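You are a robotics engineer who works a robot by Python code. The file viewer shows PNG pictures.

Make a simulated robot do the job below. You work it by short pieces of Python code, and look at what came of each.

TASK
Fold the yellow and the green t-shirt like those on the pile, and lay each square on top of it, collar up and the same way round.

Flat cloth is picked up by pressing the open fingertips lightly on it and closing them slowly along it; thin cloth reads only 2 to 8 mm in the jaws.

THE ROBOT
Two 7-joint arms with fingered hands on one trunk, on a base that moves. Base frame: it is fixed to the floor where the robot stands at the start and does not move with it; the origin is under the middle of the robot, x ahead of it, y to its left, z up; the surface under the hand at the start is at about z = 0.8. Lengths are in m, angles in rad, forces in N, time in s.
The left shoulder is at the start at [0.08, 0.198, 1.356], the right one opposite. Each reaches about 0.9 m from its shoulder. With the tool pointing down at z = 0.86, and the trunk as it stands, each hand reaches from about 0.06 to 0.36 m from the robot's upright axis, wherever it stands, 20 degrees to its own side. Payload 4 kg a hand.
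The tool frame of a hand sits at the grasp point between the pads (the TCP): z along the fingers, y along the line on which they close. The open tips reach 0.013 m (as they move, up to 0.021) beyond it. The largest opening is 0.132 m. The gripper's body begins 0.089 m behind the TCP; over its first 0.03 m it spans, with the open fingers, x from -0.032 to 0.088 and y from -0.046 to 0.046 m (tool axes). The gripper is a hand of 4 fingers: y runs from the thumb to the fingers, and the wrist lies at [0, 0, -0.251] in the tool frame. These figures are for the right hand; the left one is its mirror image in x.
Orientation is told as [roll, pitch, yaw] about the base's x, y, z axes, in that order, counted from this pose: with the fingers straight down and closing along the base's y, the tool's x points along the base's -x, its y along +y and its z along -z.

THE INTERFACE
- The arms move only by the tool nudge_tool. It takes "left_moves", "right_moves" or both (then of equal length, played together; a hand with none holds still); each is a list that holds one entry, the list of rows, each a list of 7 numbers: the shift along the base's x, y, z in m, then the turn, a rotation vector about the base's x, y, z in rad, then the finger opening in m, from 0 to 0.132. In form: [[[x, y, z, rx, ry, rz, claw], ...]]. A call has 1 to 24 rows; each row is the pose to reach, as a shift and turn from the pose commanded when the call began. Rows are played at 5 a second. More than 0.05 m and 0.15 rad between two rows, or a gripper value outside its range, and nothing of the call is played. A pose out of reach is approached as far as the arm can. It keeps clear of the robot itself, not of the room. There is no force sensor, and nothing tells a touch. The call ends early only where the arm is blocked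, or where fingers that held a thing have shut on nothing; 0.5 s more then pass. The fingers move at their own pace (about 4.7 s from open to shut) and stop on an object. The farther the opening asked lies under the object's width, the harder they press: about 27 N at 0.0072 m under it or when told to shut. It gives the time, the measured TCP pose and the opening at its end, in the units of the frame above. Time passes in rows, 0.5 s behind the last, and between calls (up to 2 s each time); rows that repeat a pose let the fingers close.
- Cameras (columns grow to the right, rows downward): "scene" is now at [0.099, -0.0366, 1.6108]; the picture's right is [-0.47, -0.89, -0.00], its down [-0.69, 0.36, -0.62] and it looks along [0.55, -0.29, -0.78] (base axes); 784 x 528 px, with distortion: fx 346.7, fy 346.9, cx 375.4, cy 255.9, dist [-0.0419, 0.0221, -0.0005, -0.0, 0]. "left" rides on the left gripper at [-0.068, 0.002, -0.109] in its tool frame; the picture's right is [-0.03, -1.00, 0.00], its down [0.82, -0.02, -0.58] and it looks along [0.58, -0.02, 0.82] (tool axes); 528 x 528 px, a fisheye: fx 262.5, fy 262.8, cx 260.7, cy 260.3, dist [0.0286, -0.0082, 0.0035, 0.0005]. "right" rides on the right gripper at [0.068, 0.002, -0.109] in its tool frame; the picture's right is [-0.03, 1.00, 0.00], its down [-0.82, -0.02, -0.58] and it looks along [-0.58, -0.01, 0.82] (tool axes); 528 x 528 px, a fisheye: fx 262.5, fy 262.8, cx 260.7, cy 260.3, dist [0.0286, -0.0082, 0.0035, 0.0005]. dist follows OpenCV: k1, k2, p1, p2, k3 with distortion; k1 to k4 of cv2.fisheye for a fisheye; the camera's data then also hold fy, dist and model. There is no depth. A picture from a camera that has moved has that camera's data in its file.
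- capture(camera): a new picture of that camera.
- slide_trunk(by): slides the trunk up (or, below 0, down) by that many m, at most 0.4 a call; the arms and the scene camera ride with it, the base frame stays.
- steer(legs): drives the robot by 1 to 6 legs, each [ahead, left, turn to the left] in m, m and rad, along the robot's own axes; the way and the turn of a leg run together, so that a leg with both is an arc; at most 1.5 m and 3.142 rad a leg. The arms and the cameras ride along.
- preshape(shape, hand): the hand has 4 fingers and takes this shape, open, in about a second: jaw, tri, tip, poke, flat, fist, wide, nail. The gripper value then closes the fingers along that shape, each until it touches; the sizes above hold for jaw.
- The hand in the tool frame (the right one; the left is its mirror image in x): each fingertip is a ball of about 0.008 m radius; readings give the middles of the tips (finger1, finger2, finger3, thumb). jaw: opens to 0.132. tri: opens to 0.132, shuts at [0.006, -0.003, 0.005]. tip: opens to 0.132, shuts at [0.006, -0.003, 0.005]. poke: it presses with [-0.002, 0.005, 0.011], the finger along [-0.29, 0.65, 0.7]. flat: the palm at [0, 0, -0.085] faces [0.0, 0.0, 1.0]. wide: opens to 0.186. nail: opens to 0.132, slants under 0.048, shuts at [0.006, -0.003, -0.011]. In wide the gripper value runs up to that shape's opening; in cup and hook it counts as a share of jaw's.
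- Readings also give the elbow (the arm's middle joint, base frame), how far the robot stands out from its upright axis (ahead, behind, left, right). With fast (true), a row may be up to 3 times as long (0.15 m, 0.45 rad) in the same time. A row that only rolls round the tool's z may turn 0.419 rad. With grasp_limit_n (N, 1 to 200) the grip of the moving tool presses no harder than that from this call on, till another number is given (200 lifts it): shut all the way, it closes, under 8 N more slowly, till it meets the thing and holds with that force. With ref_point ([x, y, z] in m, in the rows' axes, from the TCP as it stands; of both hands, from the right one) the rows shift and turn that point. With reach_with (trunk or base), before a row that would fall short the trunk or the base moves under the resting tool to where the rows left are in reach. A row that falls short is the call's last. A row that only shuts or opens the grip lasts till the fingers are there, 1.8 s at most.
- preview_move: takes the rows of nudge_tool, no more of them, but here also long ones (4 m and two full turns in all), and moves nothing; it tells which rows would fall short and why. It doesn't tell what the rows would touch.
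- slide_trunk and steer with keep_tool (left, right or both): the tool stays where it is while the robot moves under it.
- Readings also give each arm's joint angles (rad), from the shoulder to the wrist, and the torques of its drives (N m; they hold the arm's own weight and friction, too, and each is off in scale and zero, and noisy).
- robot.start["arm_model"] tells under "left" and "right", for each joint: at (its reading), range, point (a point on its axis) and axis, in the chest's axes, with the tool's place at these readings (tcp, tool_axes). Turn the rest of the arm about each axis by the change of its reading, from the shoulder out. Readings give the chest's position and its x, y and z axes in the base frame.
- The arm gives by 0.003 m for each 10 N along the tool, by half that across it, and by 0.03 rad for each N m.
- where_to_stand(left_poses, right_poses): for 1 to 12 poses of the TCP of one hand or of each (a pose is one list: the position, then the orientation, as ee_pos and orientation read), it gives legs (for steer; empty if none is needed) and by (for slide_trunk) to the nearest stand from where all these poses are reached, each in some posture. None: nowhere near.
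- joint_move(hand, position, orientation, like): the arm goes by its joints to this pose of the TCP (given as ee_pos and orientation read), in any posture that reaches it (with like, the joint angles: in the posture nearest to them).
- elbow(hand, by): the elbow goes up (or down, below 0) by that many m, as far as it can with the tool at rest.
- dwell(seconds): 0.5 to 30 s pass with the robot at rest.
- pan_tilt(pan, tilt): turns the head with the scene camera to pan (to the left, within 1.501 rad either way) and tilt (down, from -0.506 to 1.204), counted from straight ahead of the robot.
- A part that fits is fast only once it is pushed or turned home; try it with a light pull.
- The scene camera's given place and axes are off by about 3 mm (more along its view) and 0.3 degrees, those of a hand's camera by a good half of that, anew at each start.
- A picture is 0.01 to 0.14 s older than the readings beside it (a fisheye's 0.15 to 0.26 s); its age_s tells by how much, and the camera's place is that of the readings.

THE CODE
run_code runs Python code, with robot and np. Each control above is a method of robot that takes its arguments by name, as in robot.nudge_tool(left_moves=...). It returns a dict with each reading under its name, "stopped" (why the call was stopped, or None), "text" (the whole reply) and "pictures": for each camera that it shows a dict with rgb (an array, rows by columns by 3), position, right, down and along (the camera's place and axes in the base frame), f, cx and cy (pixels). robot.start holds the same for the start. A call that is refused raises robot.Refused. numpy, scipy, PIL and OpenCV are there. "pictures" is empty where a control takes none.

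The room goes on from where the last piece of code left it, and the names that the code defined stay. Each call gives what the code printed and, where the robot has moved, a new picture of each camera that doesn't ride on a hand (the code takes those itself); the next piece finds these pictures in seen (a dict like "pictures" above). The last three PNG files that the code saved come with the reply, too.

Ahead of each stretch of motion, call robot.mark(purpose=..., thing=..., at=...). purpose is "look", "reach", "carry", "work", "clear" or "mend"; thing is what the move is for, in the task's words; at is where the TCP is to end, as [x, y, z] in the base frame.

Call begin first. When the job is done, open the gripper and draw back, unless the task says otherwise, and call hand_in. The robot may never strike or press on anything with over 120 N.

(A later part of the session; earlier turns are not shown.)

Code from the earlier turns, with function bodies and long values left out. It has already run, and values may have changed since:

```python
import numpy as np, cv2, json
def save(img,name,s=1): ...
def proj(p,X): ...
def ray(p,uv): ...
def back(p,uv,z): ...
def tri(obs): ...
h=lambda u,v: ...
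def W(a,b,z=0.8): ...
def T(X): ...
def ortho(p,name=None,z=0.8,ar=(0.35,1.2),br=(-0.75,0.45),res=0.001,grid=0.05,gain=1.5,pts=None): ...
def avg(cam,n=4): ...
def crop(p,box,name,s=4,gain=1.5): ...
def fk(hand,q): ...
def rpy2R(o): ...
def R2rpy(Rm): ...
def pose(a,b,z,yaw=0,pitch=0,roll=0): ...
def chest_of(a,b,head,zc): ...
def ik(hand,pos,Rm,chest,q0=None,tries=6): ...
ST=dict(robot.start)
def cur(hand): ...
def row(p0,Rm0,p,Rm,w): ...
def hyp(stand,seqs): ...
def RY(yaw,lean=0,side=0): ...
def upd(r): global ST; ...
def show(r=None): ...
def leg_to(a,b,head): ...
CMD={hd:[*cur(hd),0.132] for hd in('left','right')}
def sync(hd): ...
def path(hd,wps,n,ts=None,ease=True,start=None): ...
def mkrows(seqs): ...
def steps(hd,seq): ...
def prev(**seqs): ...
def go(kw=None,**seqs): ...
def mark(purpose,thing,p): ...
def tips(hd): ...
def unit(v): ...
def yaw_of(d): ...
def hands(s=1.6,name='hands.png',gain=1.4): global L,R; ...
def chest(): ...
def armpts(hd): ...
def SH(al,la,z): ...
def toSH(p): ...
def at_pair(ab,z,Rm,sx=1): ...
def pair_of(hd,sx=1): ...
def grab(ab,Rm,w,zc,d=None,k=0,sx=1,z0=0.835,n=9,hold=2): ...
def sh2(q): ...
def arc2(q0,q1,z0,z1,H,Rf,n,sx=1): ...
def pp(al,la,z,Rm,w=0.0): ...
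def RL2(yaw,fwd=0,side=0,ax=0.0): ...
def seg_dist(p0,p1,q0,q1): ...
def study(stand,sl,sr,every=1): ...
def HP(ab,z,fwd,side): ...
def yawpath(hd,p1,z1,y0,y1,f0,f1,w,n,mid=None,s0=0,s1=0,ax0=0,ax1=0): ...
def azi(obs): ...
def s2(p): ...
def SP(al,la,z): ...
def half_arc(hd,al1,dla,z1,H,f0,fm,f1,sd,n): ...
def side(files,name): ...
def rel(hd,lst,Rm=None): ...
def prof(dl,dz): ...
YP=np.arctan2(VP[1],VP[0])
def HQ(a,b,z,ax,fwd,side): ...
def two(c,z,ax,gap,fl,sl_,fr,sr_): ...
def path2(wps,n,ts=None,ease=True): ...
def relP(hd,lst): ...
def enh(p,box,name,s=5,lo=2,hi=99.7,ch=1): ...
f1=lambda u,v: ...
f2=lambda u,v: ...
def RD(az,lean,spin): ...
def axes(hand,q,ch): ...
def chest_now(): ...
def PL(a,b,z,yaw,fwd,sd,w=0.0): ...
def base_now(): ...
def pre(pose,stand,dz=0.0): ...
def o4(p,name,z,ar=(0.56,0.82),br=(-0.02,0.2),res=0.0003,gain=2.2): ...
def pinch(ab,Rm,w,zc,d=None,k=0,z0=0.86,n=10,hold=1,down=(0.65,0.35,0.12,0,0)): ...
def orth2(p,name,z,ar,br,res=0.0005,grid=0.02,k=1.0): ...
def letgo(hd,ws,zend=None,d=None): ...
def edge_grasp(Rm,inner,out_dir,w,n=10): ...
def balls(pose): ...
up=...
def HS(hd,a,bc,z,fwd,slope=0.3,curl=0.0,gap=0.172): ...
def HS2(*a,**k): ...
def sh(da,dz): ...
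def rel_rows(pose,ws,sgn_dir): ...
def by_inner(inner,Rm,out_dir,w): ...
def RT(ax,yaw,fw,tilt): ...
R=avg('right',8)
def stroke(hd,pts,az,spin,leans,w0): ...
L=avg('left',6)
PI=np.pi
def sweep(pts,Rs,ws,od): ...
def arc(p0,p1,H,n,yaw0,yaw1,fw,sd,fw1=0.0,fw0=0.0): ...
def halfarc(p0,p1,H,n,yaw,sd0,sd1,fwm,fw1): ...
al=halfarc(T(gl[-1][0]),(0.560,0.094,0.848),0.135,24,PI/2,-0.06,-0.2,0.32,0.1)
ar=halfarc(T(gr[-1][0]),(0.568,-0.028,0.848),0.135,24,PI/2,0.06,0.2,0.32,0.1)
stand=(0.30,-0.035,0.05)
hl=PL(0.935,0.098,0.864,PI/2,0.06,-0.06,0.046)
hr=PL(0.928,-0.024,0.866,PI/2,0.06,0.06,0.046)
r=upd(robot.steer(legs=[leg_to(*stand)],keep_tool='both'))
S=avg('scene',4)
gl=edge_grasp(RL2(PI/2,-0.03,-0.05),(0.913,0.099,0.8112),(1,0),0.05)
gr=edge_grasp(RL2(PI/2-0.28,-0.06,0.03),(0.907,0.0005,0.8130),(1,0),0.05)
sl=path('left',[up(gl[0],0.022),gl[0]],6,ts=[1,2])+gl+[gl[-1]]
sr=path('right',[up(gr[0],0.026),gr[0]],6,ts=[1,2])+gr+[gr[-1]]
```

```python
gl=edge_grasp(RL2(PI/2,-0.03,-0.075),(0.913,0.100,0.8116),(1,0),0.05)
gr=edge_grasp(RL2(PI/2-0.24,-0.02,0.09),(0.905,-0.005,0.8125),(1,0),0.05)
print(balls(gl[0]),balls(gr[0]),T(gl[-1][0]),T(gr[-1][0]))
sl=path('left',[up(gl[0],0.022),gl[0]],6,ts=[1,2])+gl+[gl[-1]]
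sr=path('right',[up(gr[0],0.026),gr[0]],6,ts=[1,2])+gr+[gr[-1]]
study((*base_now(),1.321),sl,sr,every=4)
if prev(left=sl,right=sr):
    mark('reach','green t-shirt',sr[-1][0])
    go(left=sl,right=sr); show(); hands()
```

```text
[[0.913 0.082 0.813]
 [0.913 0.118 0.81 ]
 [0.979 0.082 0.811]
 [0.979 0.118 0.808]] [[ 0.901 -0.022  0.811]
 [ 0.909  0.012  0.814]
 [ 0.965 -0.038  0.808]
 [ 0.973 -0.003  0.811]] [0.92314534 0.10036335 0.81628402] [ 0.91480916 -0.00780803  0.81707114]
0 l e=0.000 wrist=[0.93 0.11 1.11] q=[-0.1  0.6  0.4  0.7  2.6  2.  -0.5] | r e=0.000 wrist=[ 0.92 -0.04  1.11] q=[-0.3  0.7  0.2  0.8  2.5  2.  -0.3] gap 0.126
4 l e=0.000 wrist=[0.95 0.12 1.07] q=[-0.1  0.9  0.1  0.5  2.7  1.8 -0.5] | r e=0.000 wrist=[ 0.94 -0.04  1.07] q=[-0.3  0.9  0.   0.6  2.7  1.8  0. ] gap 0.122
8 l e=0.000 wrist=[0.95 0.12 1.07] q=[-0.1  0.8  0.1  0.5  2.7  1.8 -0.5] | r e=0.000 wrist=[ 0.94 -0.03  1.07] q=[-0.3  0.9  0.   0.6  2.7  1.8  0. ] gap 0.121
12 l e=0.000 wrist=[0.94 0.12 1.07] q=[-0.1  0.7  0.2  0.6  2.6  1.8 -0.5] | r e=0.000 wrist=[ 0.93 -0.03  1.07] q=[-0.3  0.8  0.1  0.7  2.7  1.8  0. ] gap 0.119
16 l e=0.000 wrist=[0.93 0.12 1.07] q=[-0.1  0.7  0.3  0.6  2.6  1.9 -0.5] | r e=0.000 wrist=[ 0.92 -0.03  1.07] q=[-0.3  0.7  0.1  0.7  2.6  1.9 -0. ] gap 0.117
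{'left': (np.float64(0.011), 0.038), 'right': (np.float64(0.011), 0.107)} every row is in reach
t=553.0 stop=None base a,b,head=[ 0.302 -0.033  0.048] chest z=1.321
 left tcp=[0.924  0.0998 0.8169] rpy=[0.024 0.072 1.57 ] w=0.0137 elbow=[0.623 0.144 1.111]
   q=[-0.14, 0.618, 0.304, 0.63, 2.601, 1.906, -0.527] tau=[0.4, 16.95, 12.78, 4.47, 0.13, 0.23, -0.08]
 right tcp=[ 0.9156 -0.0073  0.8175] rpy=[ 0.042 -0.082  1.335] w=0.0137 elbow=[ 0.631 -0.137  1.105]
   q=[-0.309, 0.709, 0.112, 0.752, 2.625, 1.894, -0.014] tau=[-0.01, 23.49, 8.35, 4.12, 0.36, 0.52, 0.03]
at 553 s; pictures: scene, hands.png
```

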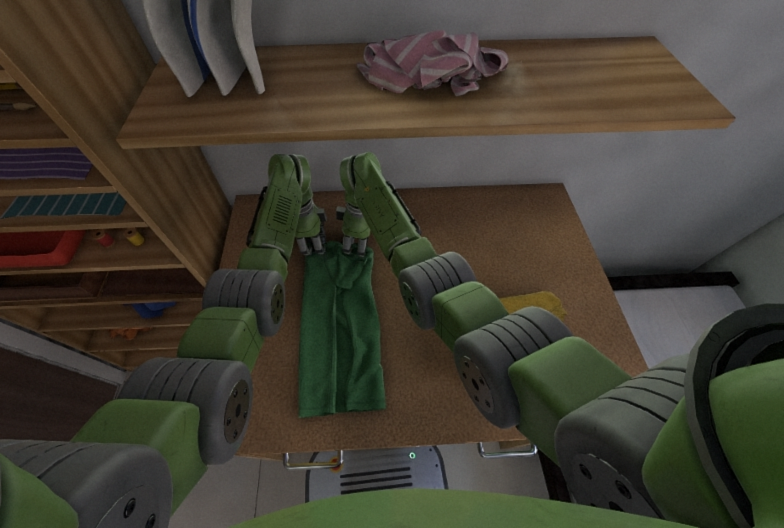

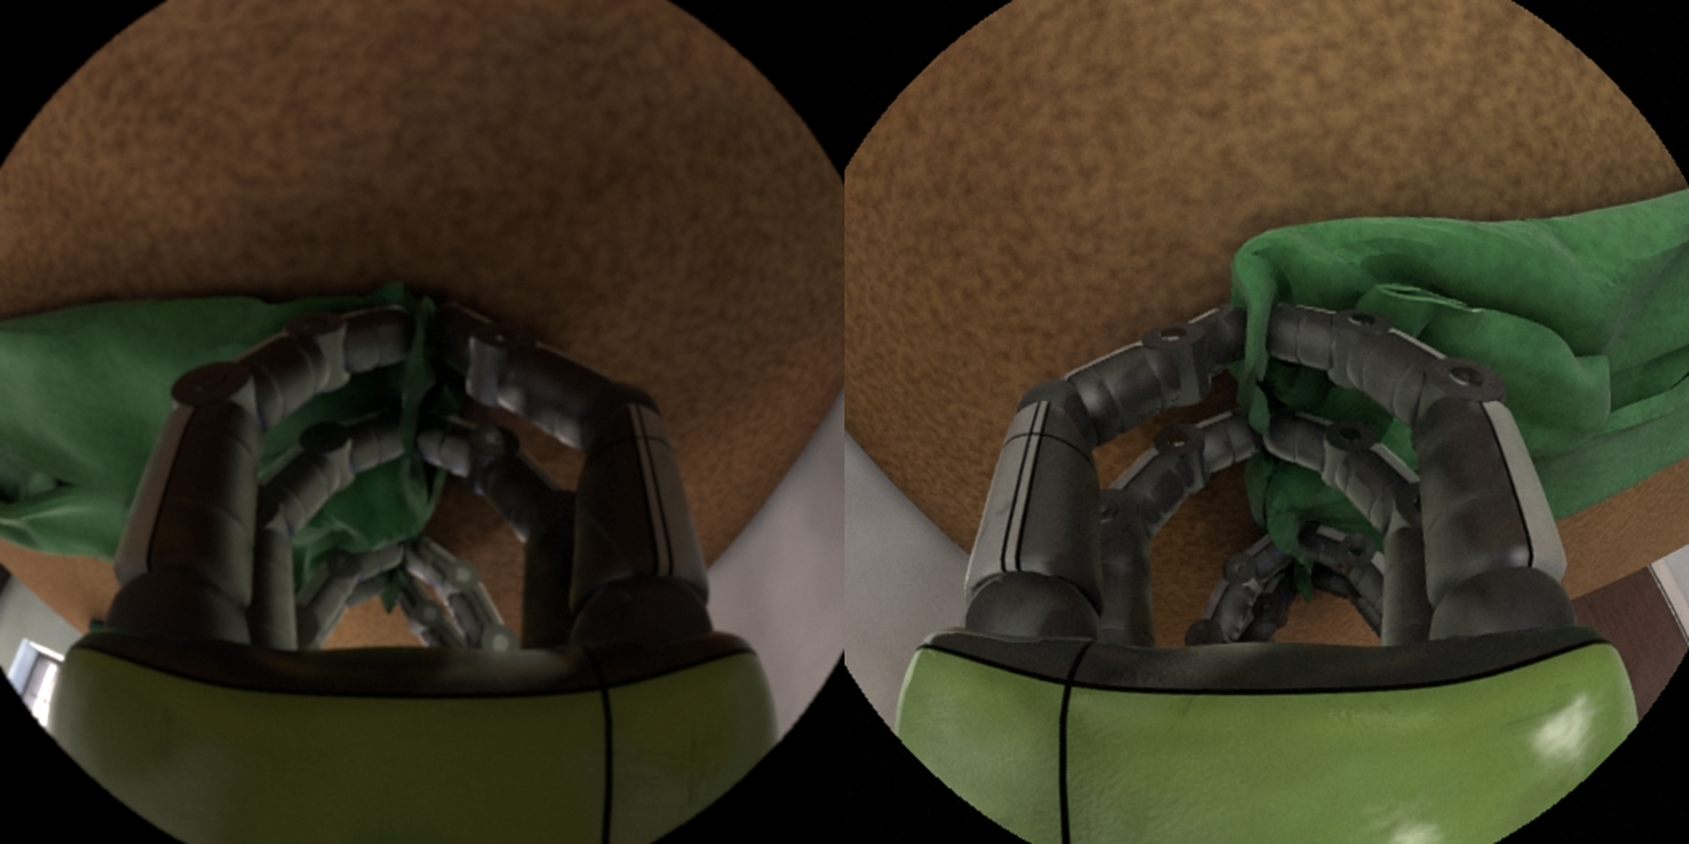

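```python
def halfarc(p0,p1,H,n,y0,y1,sd0,sd1,fw0,fwm,fw1):
    out=[]
    for i in range(1,n+1):
        s=i/n; s=0.6*s+0.4*(0.5-0.5*np.cos(PI*s)); f=PI*s; c=0.5-0.5*np.cos(f)
        p=np.array(p0)+(np.array(p1)-p0)*c+[0,0,H*np.sin(f)]
        fw=np.interp(s,[0,0.17,0.45,1],[fw0,fwm,fwm,fw1]); sd=np.interp(s,[0,0.35,1],[sd0,sd1,sd1])
        out.append(PL(p[0],p[1],p[2],y0+(y1-y0)*c,fw,sd))
    return out
al=halfarc(T(CMD['left'][0]),(0.560,0.093,0.846),0.14,24,PI/2,PI/2+0.02,-0.075,-0.16,-0.03,0.3,0.2)
ar=halfarc(T(CMD['right'][0]),(0.564,-0.018,0.846),0.14,24,PI/2-0.24,PI/2+0.2,0.09,0.17,-0.02,0.3,0.2)
print([np.round(T(p-0.251*Rm[:,2]),3)[[0,2]].tolist() for p,Rm,_ in al[:9]])
if prev(left=al,right=ar):
    mark('work','green t-shirt',ar[-1][0])
    go(left=al,right=ar); show(); hands()
    S=avg('scene',4); orth2(S,'so.png',0.825,(0.44,0.84),(-0.14,0.2),res=0.0005,grid=0.02)
```

```text
[[0.917, 1.078], [0.9, 1.091], [0.88, 1.103], [0.855, 1.116], [0.827, 1.127], [0.812, 1.143], [0.795, 1.158], [0.774, 1.173], [0.751, 1.185]]
{'left': (np.float64(0.029), 0.077), 'right': (np.float64(0.028), 0.076)} every row is in reach
t=559.0 stop=None base a,b,head=[ 0.302 -0.033  0.048] chest z=1.317
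 left tcp=[0.5594 0.0921 0.8464] rpy=[-0.204  0.162  1.574] w=0.0126 elbow=[0.214 0.208 1.044]
   q=[-0.307, -0.902, 0.511, 2.227, 2.608, 1.948, -0.344] tau=[0.88, -0.42, 7.9, 5.46, 0.06, -0.24, -0.05]
 right tcp=[ 0.5648 -0.0189  0.8461] rpy=[-0.229 -0.127  1.781] w=0.0101 elbow=[ 0.338 -0.298  1.008]
   q=[-0.876, -0.613, 0.443, 2.124, 2.37, 2.1, -0.002] tau=[-0.04, 3.04, 4.9, 4.78, -0.14, -0.08, 0.01]
at 559 s; pictures: scene, hands.png, so.png
```

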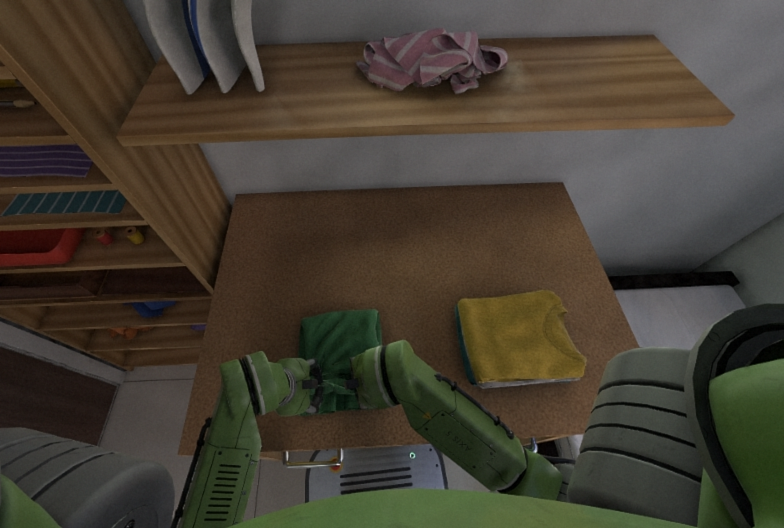

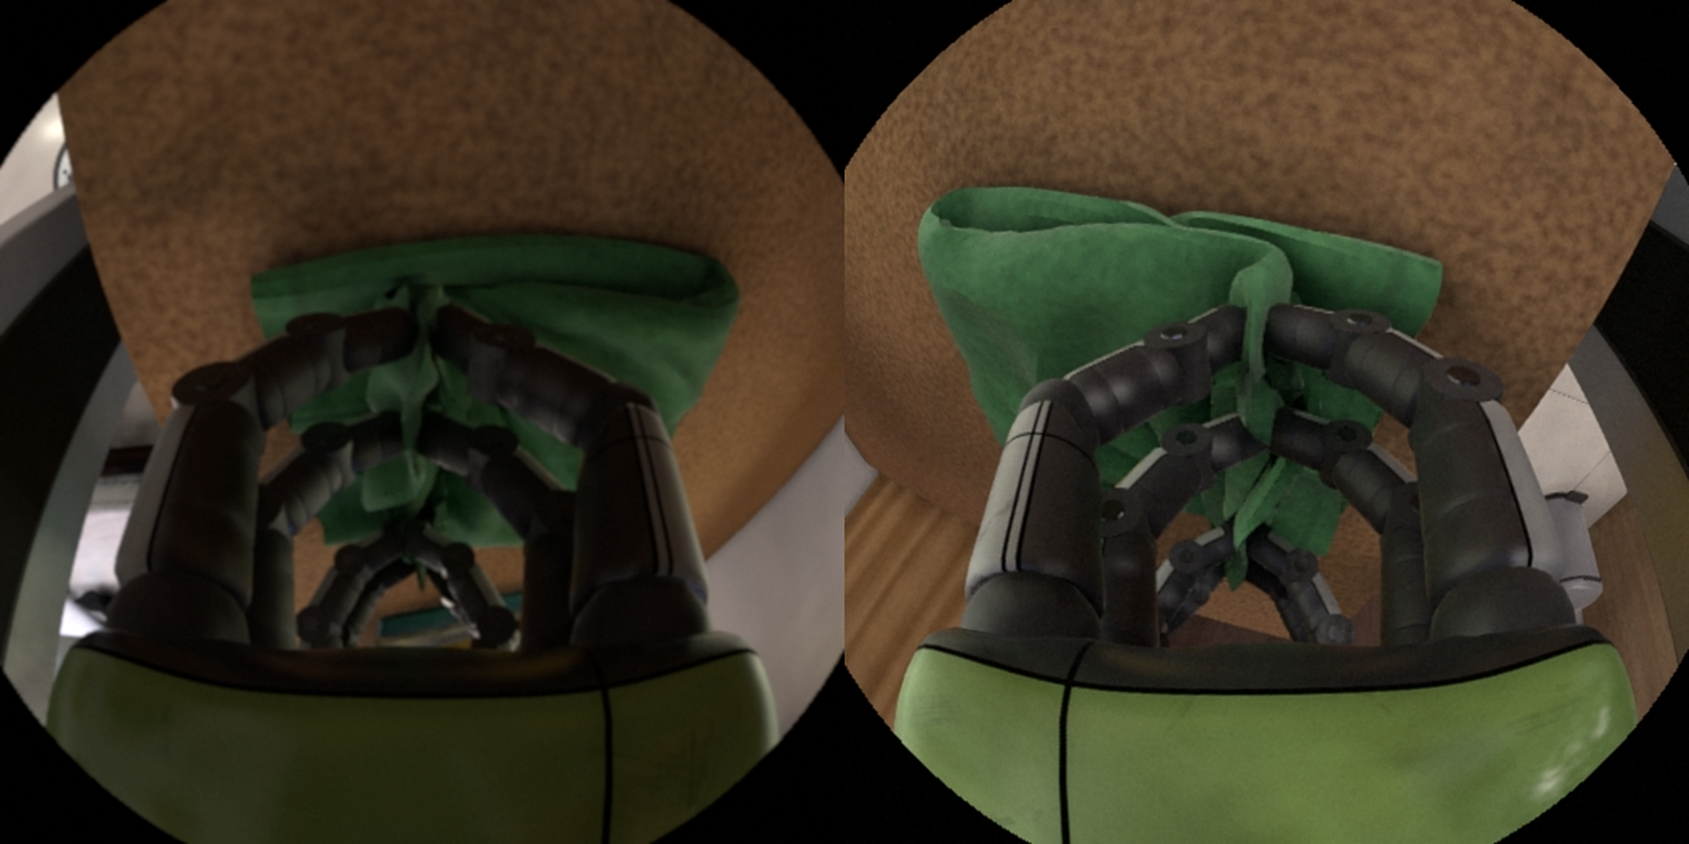

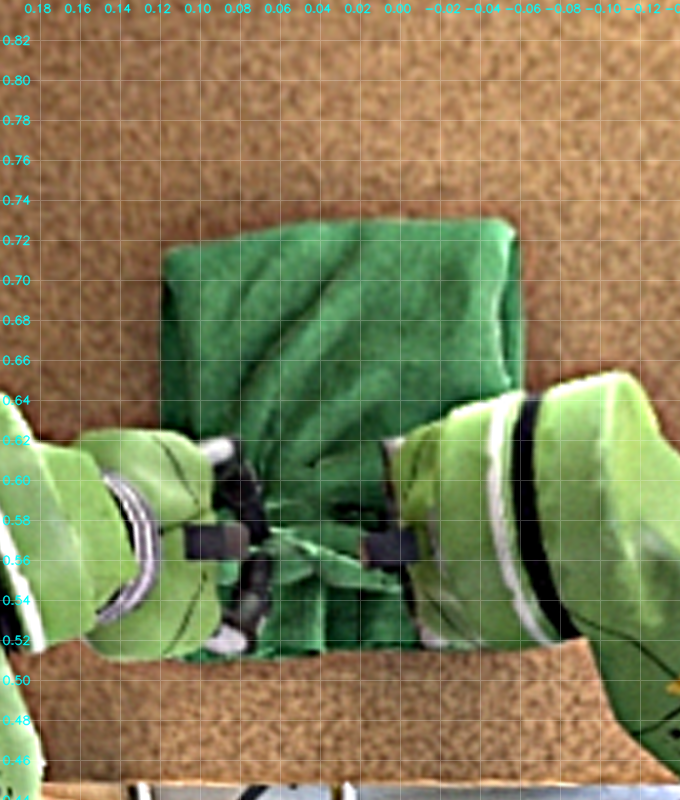

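```python
print(balls(CMD['left']),balls(CMD['right']))
l1=path('left',[PL(0.562,0.092,0.840,PI/2+0.02,0.0,-0.08)],4)
r1=path('right',[PL(0.564,-0.018,0.840,PI/2+0.16,0.0,0.08)],4)
ws=[0.012,0.02,0.026,0.03,0.03,0.03,0.03,0.03,0.03,0.03,0.03,0.03,0.03,0.03,0.03]
db=[0,0,0,0.002,0.007,0.014,0.022,0.030,0.038,0.046,0.054,0.062,0.068,0.070,0.066]
zl=[0.8355,0.8355,0.8355,0.8355,0.835,0.835,0.8345,0.834,0.8335,0.833,0.834,0.840,0.854,0.872,0.888]
tl=[0.04,0.10,0.16,0.2]+[0.22]*8+[0.15,0.08,0.02]
sd=[0.08]*12+[0.1,0.13,0.16]
l2=sweep([(0.577-d,0.092,z) for d,z in zip(db,zl)],[RL2(PI/2+0.02,-t,-s) for t,s in zip(tl,sd)],ws,(-1,0))
r2=sweep([(0.578-d,-0.016-0.1*d,z) for d,z in zip(db,zl)],[RL2(PI/2+0.14,-t,s) for t,s in zip(tl,sd)],ws,(-1,0))
sl=l1+l2; sr=r1+r2
study((*base_now(),1.317),sl,sr,every=3)
if prev(left=sl,right=sr):
    mark('work','green t-shirt',sr[-1][0])
    go(left=sl,right=sr); show(); hands()
    orth2(L,'lo.png',0.828,(0.45,0.77),(-0.12,0.2),res=0.0005,grid=0.02)
    orth2(R,'ro.png',0.828,(0.45,0.77),(-0.12,0.2),res=0.0005,grid=0.02)
```

```text
[[0.553 0.074 0.843]
 [0.553 0.11  0.837]
 [0.569 0.075 0.846]
 [0.569 0.11  0.84 ]] [[ 0.561 -0.036  0.837]
 [ 0.554 -0.001  0.842]
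 [ 0.576 -0.033  0.841]
 [ 0.569  0.002  0.845]]
0 l e=0.000 wrist=[0.52 0.13 1.09] q=[-0.3 -0.9  0.6  2.2  2.6  2.  -0.4] | r e=0.000 wrist=[ 0.52 -0.06  1.09] q=[-0.9 -0.6  0.5  2.1  2.4  2.2 -0.1] gap 0.126
3 l e=0.000 wrist=[0.56 0.11 1.09] q=[-0.3 -0.8  0.7  2.   2.3  2.4 -0.5] | r e=0.000 wrist=[ 0.56 -0.04  1.09] q=[-0.8 -0.5  0.6  1.9  2.3  2.4 -0.3] gap 0.118
6 l e=0.000 wrist=[0.6  0.11 1.09] q=[-0.3 -0.9  1.   1.7  2.2  2.6 -0.8] | r e=0.000 wrist=[ 0.6  -0.04  1.09] q=[-0.7 -0.5  0.7  1.7  2.2  2.6 -0.4] gap 0.120
9 l e=0.000 wrist=[0.6  0.11 1.09] q=[-0.3 -0.9  1.   1.7  2.2  2.7 -0.8] | r e=0.000 wrist=[ 0.6  -0.04  1.09] q=[-0.7 -0.6  0.8  1.7  2.2  2.7 -0.5] gap 0.121
12 l e=0.000 wrist=[0.57 0.11 1.09] q=[-0.3 -1.   1.   1.8  2.2  2.6 -0.8] | r e=0.000 wrist=[ 0.57 -0.04  1.09] q=[-0.7 -0.6  0.7  1.8  2.2  2.7 -0.4] gap 0.124
15 l e=0.000 wrist=[0.55 0.11 1.09] q=[-0.4 -1.   1.   1.9  2.2  2.6 -0.7] | r e=0.000 wrist=[ 0.55 -0.05  1.09] q=[-0.8 -0.7  0.7  1.9  2.2  2.7 -0.3] gap 0.126
18 l e=0.000 wrist=[0.49 0.13 1.14] q=[-0.3 -1.1  0.8  2.2  2.4  2.4 -0.6] | r e=0.000 wrist=[ 0.49 -0.07  1.14] q=[-0.9 -0.8  0.7  2.2  2.2  2.6 -0.1] gap 0.135
{'left': (np.float64(0.017), 0.076), 'right': (np.float64(0.017), 0.076)} every row is in reach
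t=563.4 stop=None base a,b,head=[ 0.302 -0.033  0.048] chest z=1.317
 left tcp=[0.4877 0.0912 0.894 ] rpy=[0.018 0.159 1.591] w=0.0299 elbow=[0.207 0.216 1.063]
   q=[-0.342, -1.037, 0.67, 2.318, 2.346, 2.47, -0.592] tau=[0.88, -1.94, 7.68, 5.26, 0.17, 0.06, -0.02]
 right tcp=[ 0.4896 -0.0273  0.8932] rpy=[-0.005 -0.161  1.717] w=0.0308 elbow=[ 0.339 -0.309  1.032]
   q=[-0.948, -0.813, 0.749, 2.115, 2.274, 2.491, -0.08] tau=[1.42, 2.03, 5.6, 4.1, 0.25, 0.11, -0.06]
at 563 s; pictures: scene, hands.png, lo.png, ro.png
```

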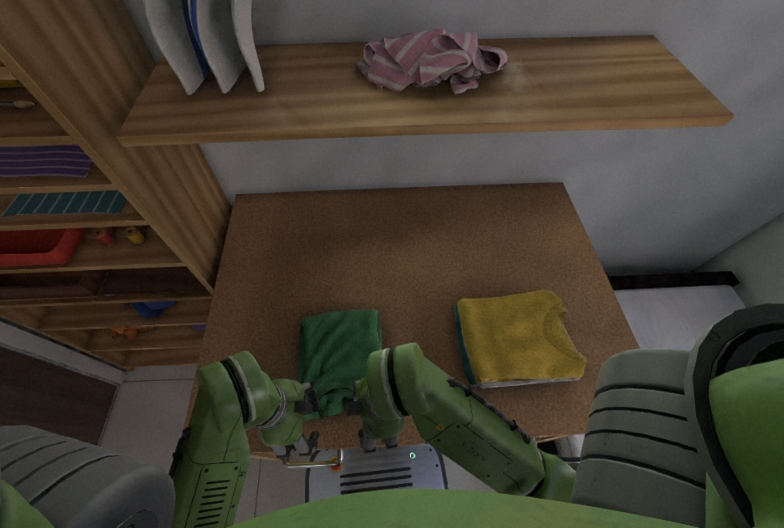

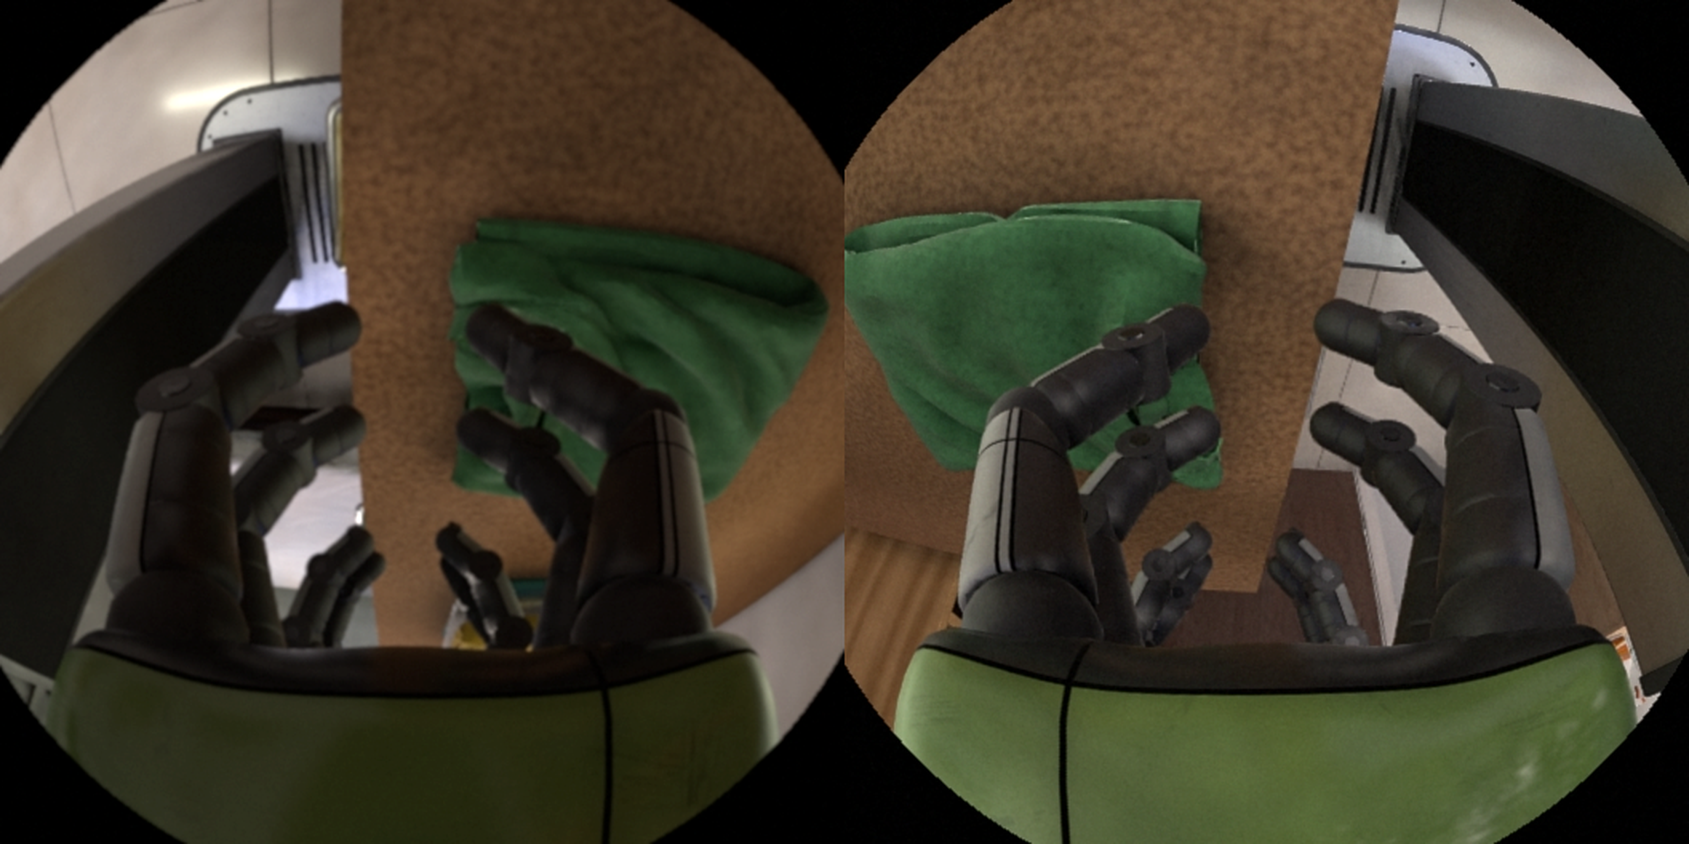

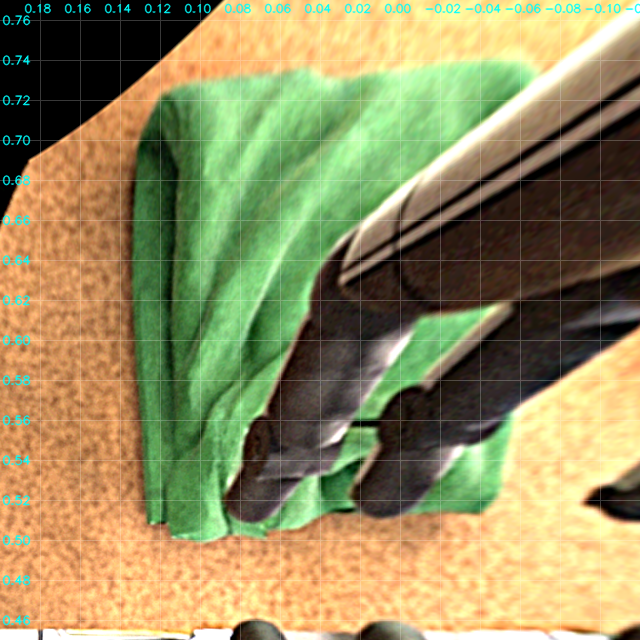

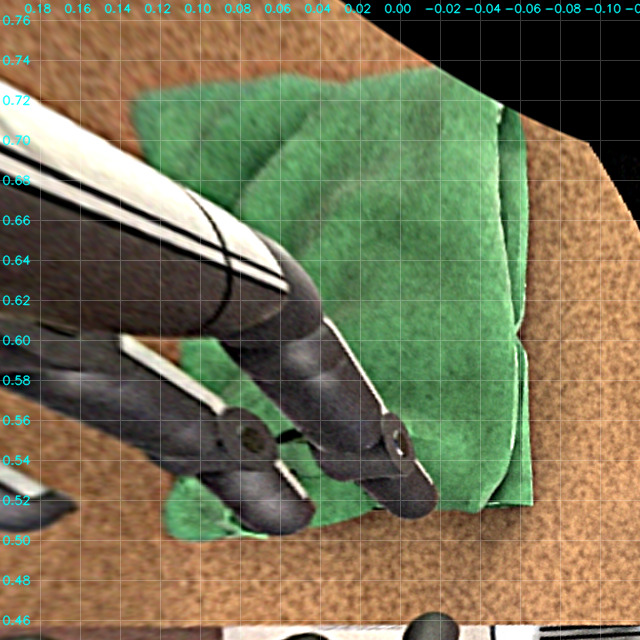

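```python
hl=PL(0.70,0.088,0.884,PI/2+0.08,0.0,-0.12,0.05); hr=PL(0.711,-0.026,0.884,PI/2+0.04,0.0,0.12,0.05)
sl=path('left',[hl],9); sr=path('right',[hr],9)
if prev(left=sl,right=sr):
    mark('reach','green t-shirt',hr[0])
    go(left=sl,right=sr); show(); hands()
    S=avg('scene',8); orth2(S,'so.png',0.828,(0.46,0.76),(-0.11,0.17),res=0.0004,grid=0.02)
    R=avg('right',4); L=avg('left',4)
    orth2(R,'ro.png',0.828,(0.47,0.77),(-0.12,0.2),res=0.0005,grid=0.02)
```

```text
{'left': (np.float64(0.03), 0.011), 'right': (np.float64(0.032), 0.015)} every row is in reach
t=566.3 stop=None base a,b,head=[ 0.302 -0.033  0.048] chest z=1.323
 left tcp=[0.7    0.0869 0.8836] rpy=[0.009 0.124 1.651] w=0.0488 elbow=[0.409 0.161 1.039]
   q=[-0.201, -0.442, 0.925, 1.52, 2.203, 2.609, -0.789] tau=[0.1, 7.27, 12.75, 5.6, 0.2, 0.05, -0.01]
 right tcp=[ 0.7122 -0.0261  0.8836] rpy=[-0.003 -0.122  1.612] w=0.0501 elbow=[ 0.453 -0.194  1.039]
   q=[-0.44, -0.302, 0.86, 1.443, 2.251, 2.527, -0.513] tau=[-0.22, 11.71, 8.68, 5.02, 0.15, 0.29, 0.07]
at 566 s; pictures: scene, hands.png, so.png, ro.png
```

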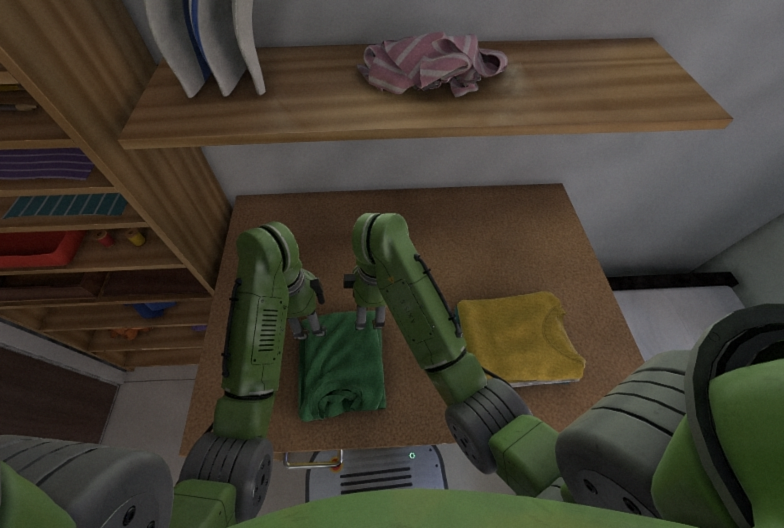

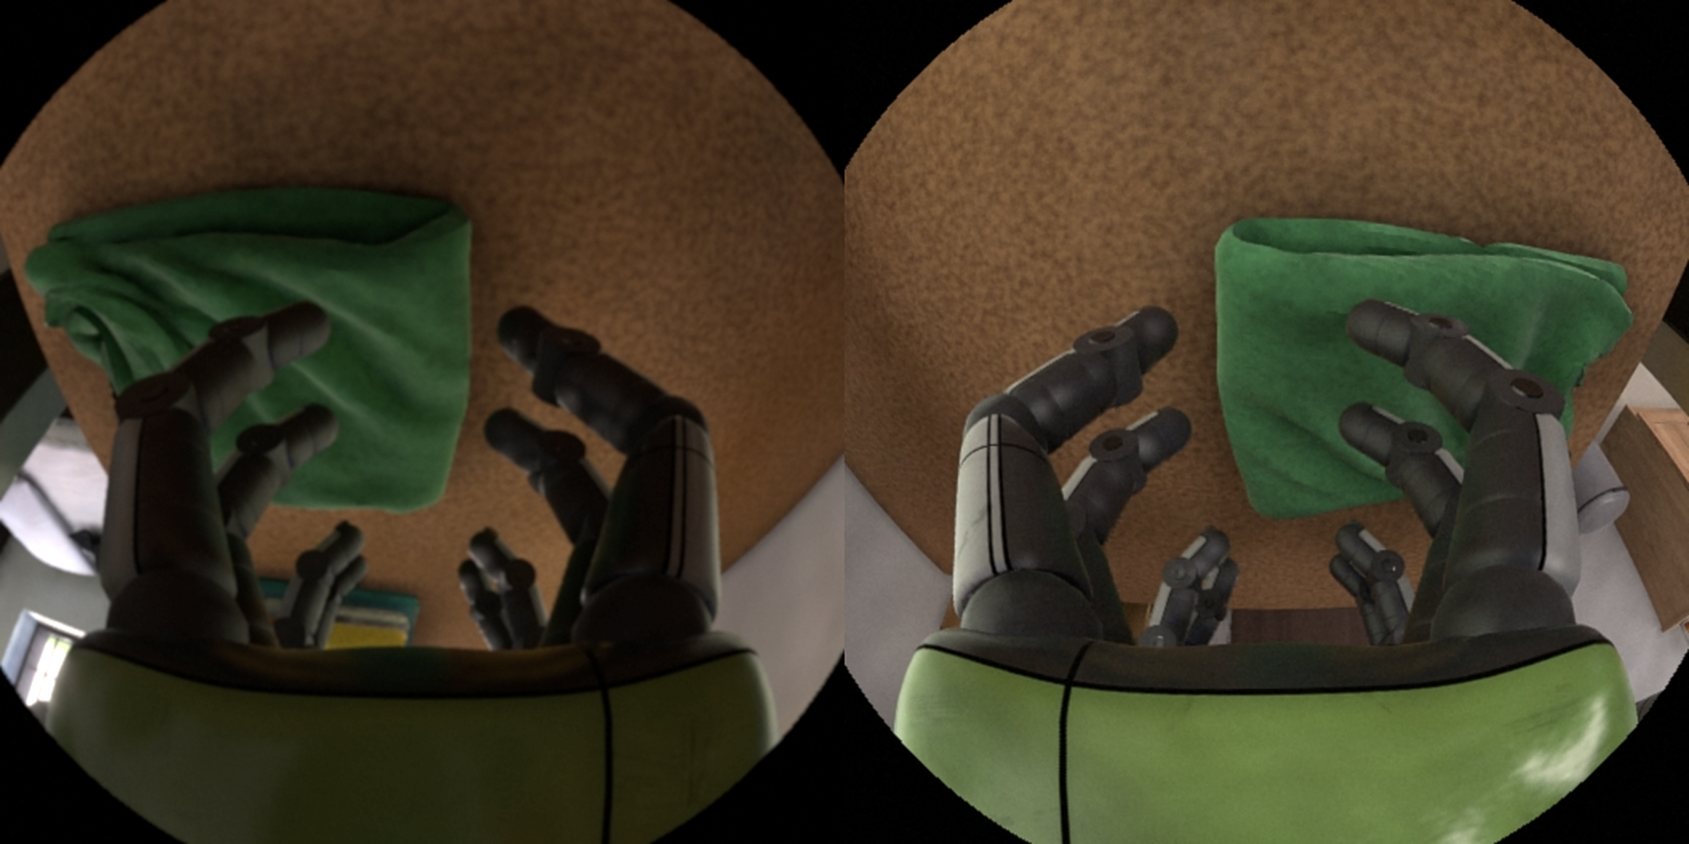

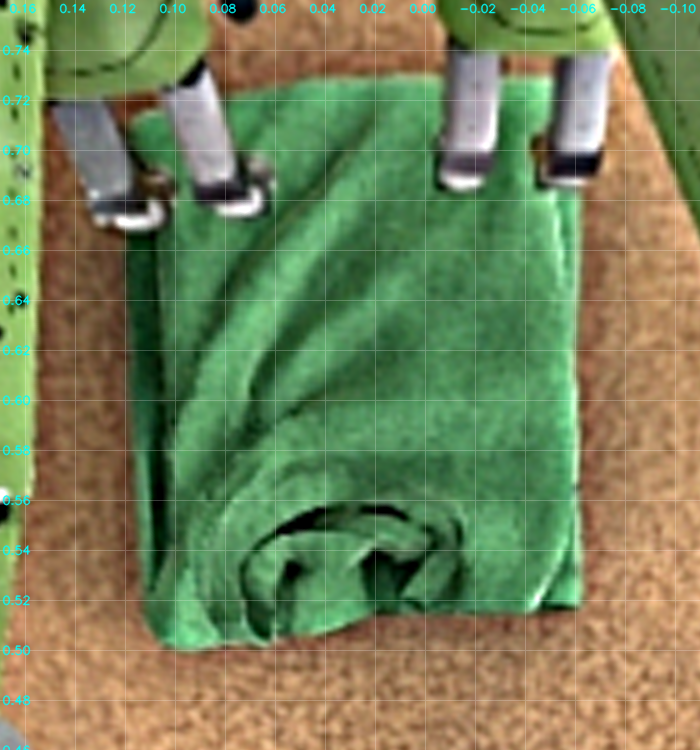

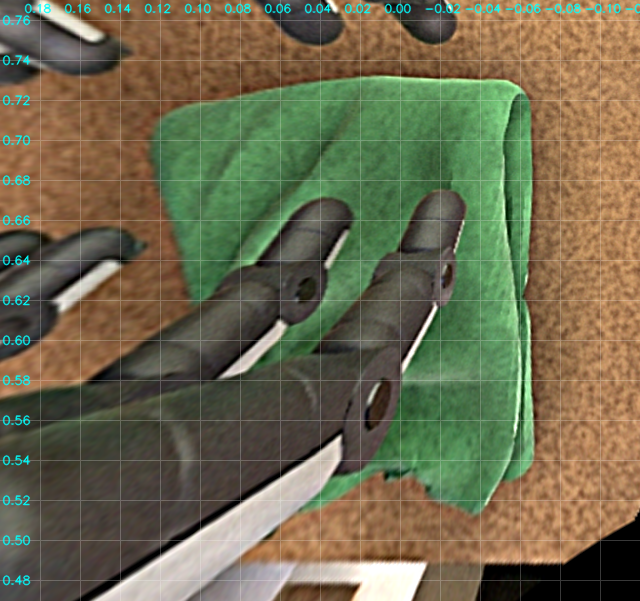

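```python
S=avg('scene',12)
enh(S,(292,370,392,428),'c1.png',12)
enh(L,(5,130,125,290),'c2.png',7)
enh(R,(400,140,510,310),'c3.png',7)
```

```text
at 566 s; pictures: c1.png, c2.png, c3.png
```

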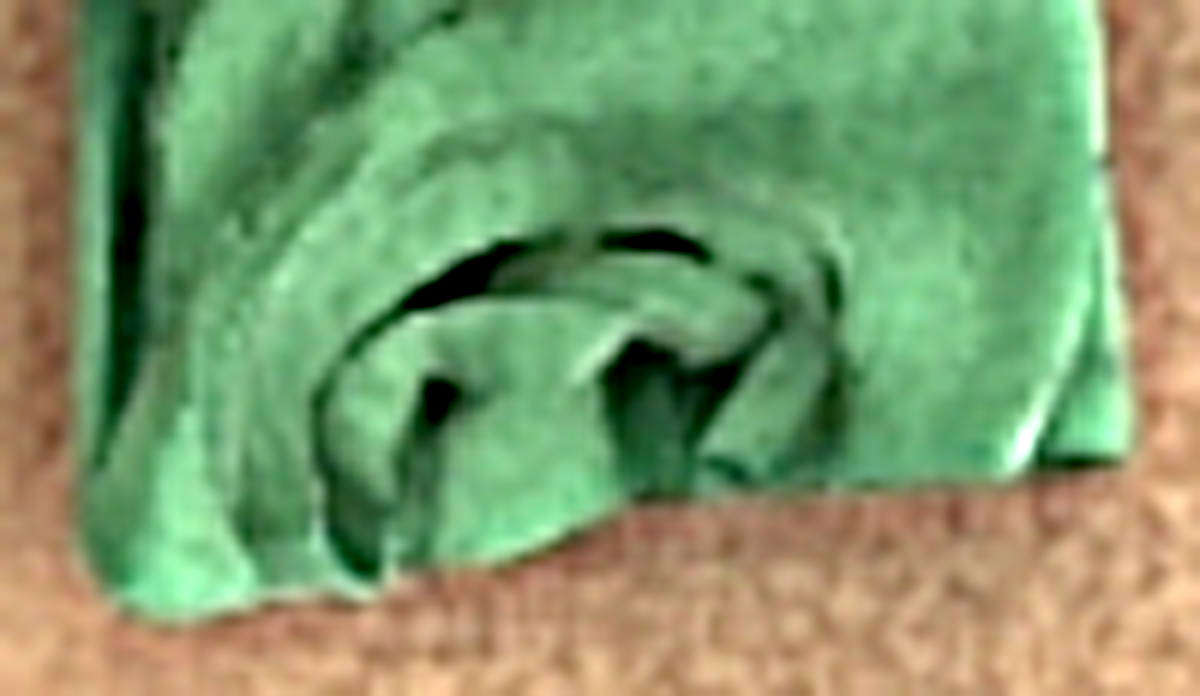

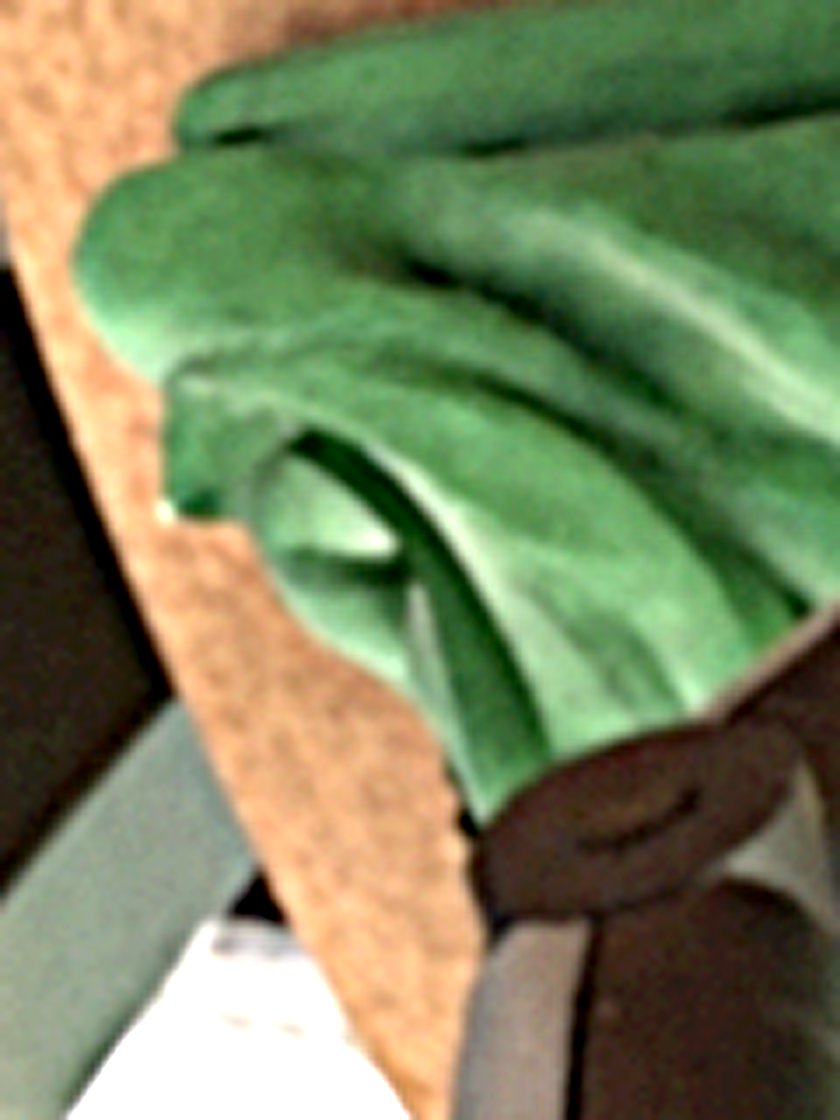

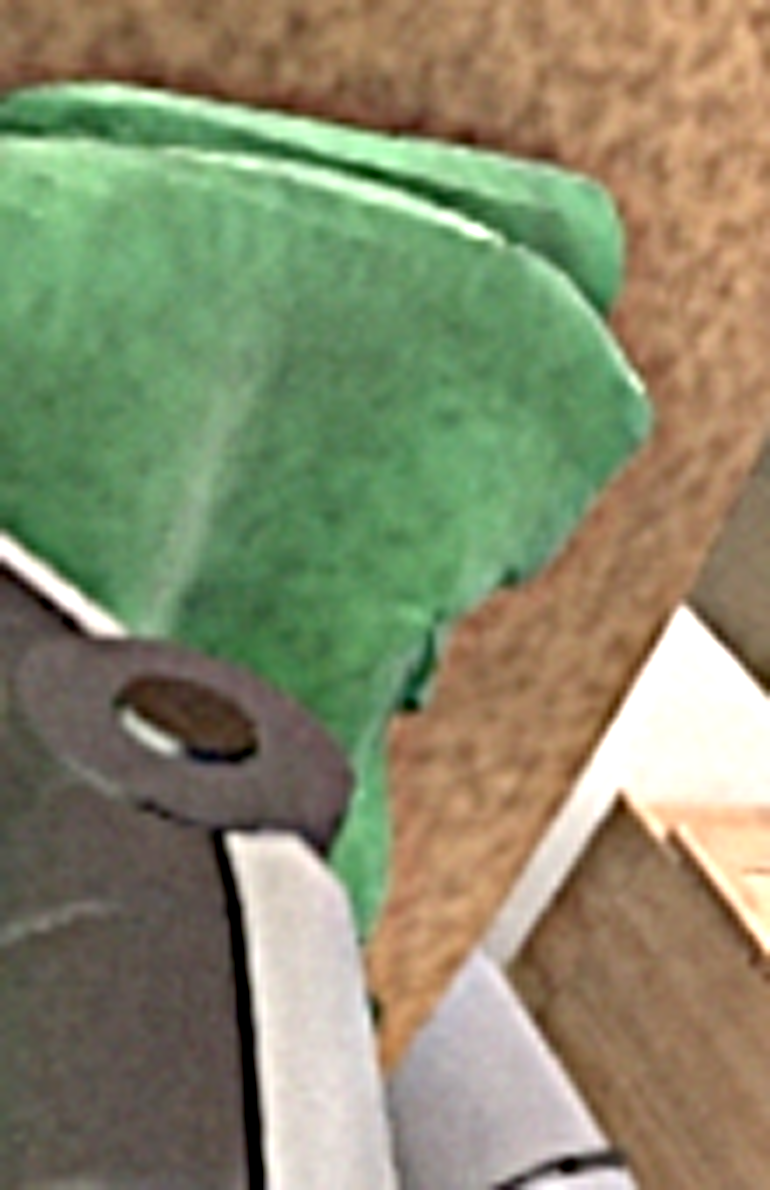

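```python
gl=edge_grasp(RL2(PI/2+0.14,-0.03,-0.07),(0.671,0.081,0.8140),(1,0),0.048)
gr=edge_grasp(RL2(PI/2-0.02,-0.03,0.07),(0.680,-0.026,0.8140),(1,0),0.048)
print(balls(gl[0]),balls(gr[0]))
pL,pR=T(gl[-1][0]),T(gr[-1][0]); G=np.linalg.norm((pL-pR)[:2]); C0=(pL+pR)[:2]/2; AX0=np.arctan2(*(pR-pL)[[1,0]]); print(G,C0,AX0)
def twoT(c,z,ax,gap,fl,sl_,fr,sr_):
    "leans are in the table frame"
    v=np.array([np.cos(ax),np.sin(ax)]);c=np.array(c)
    return PL(*(c-v*gap/2),z,ax+PI,fl,sl_),PL(*(c+v*gap/2),z,ax+PI,fr,sr_)
lift=[(gl[0],gr[0]),(gl[-1],gr[-1]),twoT((0.68,0.028),0.875,AX0,G,0.05,-0.12,0.05,0.12),twoT((0.672,0.015),0.95,AX0+0.08,G,0.2,-0.2,0.2,0.2),twoT((0.70,-0.02),1.03,-1.2,G,0.33,-0.25,0.3,0.25)]
study((*base_now(),1.323),[x[0] for x in lift],[x[1] for x in lift])
LS=(0.17,-0.275,0.03)
rot=[twoT((0.567,-0.27),1.115,-1.2,G,0.33,-0.25,0.3,0.25),twoT((0.60,-0.36),1.115,-0.6,G,0.27,-0.35,0.22,0.23),twoT((0.64,-0.457),1.11,YP,G,0.2,-0.42,0.12,0.22),
     twoT((0.64,-0.457),1.07,YP,G,0.2,-0.42,0.1,0.22),twoT((0.64,-0.35),1.0,YP,G,0.2,-0.27,0.03,0.17),twoT((0.64,-0.281),0.885,YP,G,0.2,-0.12,-0.04,0.12),twoT((0.636,-0.18),0.955,YP,G,0.2,-0.12,-0.04,0.12)]
study((*LS,1.408),[x[0] for x in rot],[x[1] for x in rot])
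```

```text
[[0.674 0.063 0.815]
 [0.668 0.099 0.813]
 [0.737 0.072 0.813]
 [0.732 0.108 0.81 ]] [[ 0.68  -0.044  0.813]
 [ 0.68  -0.008  0.815]
 [ 0.744 -0.045  0.811]
 [ 0.744 -0.009  0.813]]
0.10964797393064298 [0.68559462 0.02809631] -1.4877348701017383
0 l e=0.000 wrist=[0.71 0.1  1.07] q=[-0.2 -0.3  0.7  1.5  2.3  2.4 -0.5] | r e=0.000 wrist=[ 0.72 -0.04  1.07] q=[-0.5 -0.2  0.7  1.4  2.4  2.3 -0.3] gap 0.120
1 l e=0.000 wrist=[0.69 0.1  1.07] q=[-0.3 -0.4  0.7  1.5  2.3  2.4 -0.5] | r e=0.000 wrist=[ 0.7  -0.04  1.07] q=[-0.5 -0.3  0.7  1.4  2.4  2.3 -0.3] gap 0.117
2 l e=0.000 wrist=[0.66 0.11 1.12] q=[-0.2 -0.5  0.9  1.7  2.3  2.5 -0.7] | r e=0.000 wrist=[ 0.67 -0.06  1.12] q=[-0.5 -0.4  0.8  1.6  2.3  2.4 -0.4] gap 0.122
3 l e=0.000 wrist=[0.61 0.12 1.19] q=[-0.3 -0.7  1.   1.9  2.3  2.6 -0.6] | r e=0.000 wrist=[ 0.63 -0.09  1.19] q=[-0.5 -0.6  1.   1.8  2.3  2.5 -0.6] gap 0.129
4 l e=0.000 wrist=[0.6  0.09 1.26] q=[-0.4 -0.6  1.1  1.9  2.1  2.7 -0.4] | r e=0.000 wrist=[ 0.65 -0.13  1.26] q=[-0.3 -0.7  1.3  1.7  2.2  2.6 -1. ] gap 0.133
0 l e=0.000 wrist=[ 0.47 -0.16  1.35] q=[-0.4 -0.6  1.1  2.   2.   2.8 -0.4] | r e=0.000 wrist=[ 0.51 -0.38  1.35] q=[-0.3 -0.6  1.3  1.7  2.2  2.6 -1. ] gap 0.133
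1 l e=0.000 wrist=[ 0.49 -0.24  1.34] q=[-0.6 -0.2  0.8  1.9  2.   2.8  0.4] | r e=0.000 wrist=[ 0.59 -0.45  1.35] q=[-0.  -0.5  1.5  1.3  2.3  2.6 -1.9] gap 0.129
2 l e=0.000 wrist=[ 0.54 -0.36  1.33] q=[-0.8  0.2  0.4  1.7  2.3  2.5  1.5] | r e=0.000 wrist=[ 0.66 -0.51  1.35] q=[ 0.1 -0.3  1.6  0.8  2.3  2.6 -2.7] gap 0.114
3 l e=0.000 wrist=[ 0.54 -0.36  1.29] q=[-0.8  0.2  0.3  1.7  2.4  2.3  1.6] | r e=0.000 wrist=[ 0.67 -0.51  1.31] q=[ 0.1 -0.3  1.5  0.8  2.4  2.5 -2.6] gap 0.117
4 l e=0.000 wrist=[ 0.54 -0.29  1.24] q=[-0.7 -0.   0.3  1.8  2.4  2.3  1.4] | r e=0.000 wrist=[ 0.69 -0.39  1.25] q=[-0.2 -0.2  1.2  0.8  2.5  2.3 -2.2] gap 0.119
5 l e=0.000 wrist=[ 0.54 -0.25  1.13] q=[-0.6 -0.1  0.2  1.8  2.5  2.   1.5] | r e=0.000 wrist=[ 0.7  -0.31  1.13] q=[-0.3  0.1  0.8  0.7  2.6  1.9 -1.9] gap 0.111
6 l e=0.000 wrist=[ 0.53 -0.15  1.2 ] q=[-0.3 -0.3  0.4  1.9  2.3  2.3  1. ] | r e=0.000 wrist=[ 0.7  -0.21  1.2 ] q=[-0.5  0.3  0.8  0.6  2.6  2.1 -1.8] gap 0.122
at 566 s; pictures: none, as the robot has not moved
```

```python
sl=path('left',[up(gl[0],0.035),gl[0]],7,ts=[1,2.2])+gl+[gl[-1]]
sr=path('right',[up(gr[0],0.035),gr[0]],7,ts=[1,2.2])+gr+[gr[-1]]
if prev(left=sl,right=sr):
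    mark('reach','green t-shirt',sr[-1][0])
    go(left=sl,right=sr); show(); print(ST['left_fingertips'],ST['right_fingertips']); hands()
```

```text
{'left': (np.float64(0.012), 0.032), 'right': (np.float64(0.012), 0.032)} every row is in reach
t=570.6 stop=None base a,b,head=[ 0.302 -0.033  0.048] chest z=1.323
 left tcp=[0.6824 0.0819 0.8206] rpy=[0.037 0.066 1.715] w=0.0169 elbow=[0.392 0.163 1.018]
   q=[-0.262, -0.391, 0.695, 1.56, 2.316, 2.391, -0.527] tau=[0.22, 4.36, 9.24, 3.83, 0.33, 0.45, -0.07]
 right tcp=[ 0.6915 -0.0268  0.8207] rpy=[ 0.028 -0.07   1.551] w=0.0152 elbow=[ 0.437 -0.2    1.02 ]
   q=[-0.489, -0.272, 0.67, 1.461, 2.353, 2.335, -0.286] tau=[-0.45, 7.52, 5.75, 2.95, 0.61, 0.73, 0.0]

[[-0.0182, 0.0093, 0.0005], [0.0185, 0.01, 0.0021], [0.0185, -0.0101, 0.0024], [-0.018, -0.0107, 0.0018]] [[0.0178, 0.0074, 0.0004], [-0.0184, 0.0095, 0.002], [-0.0177, -0.01, 0.0018], [0.0171, -0.0095, 0.0029]]
at 571 s; pictures: scene, hands.png
```

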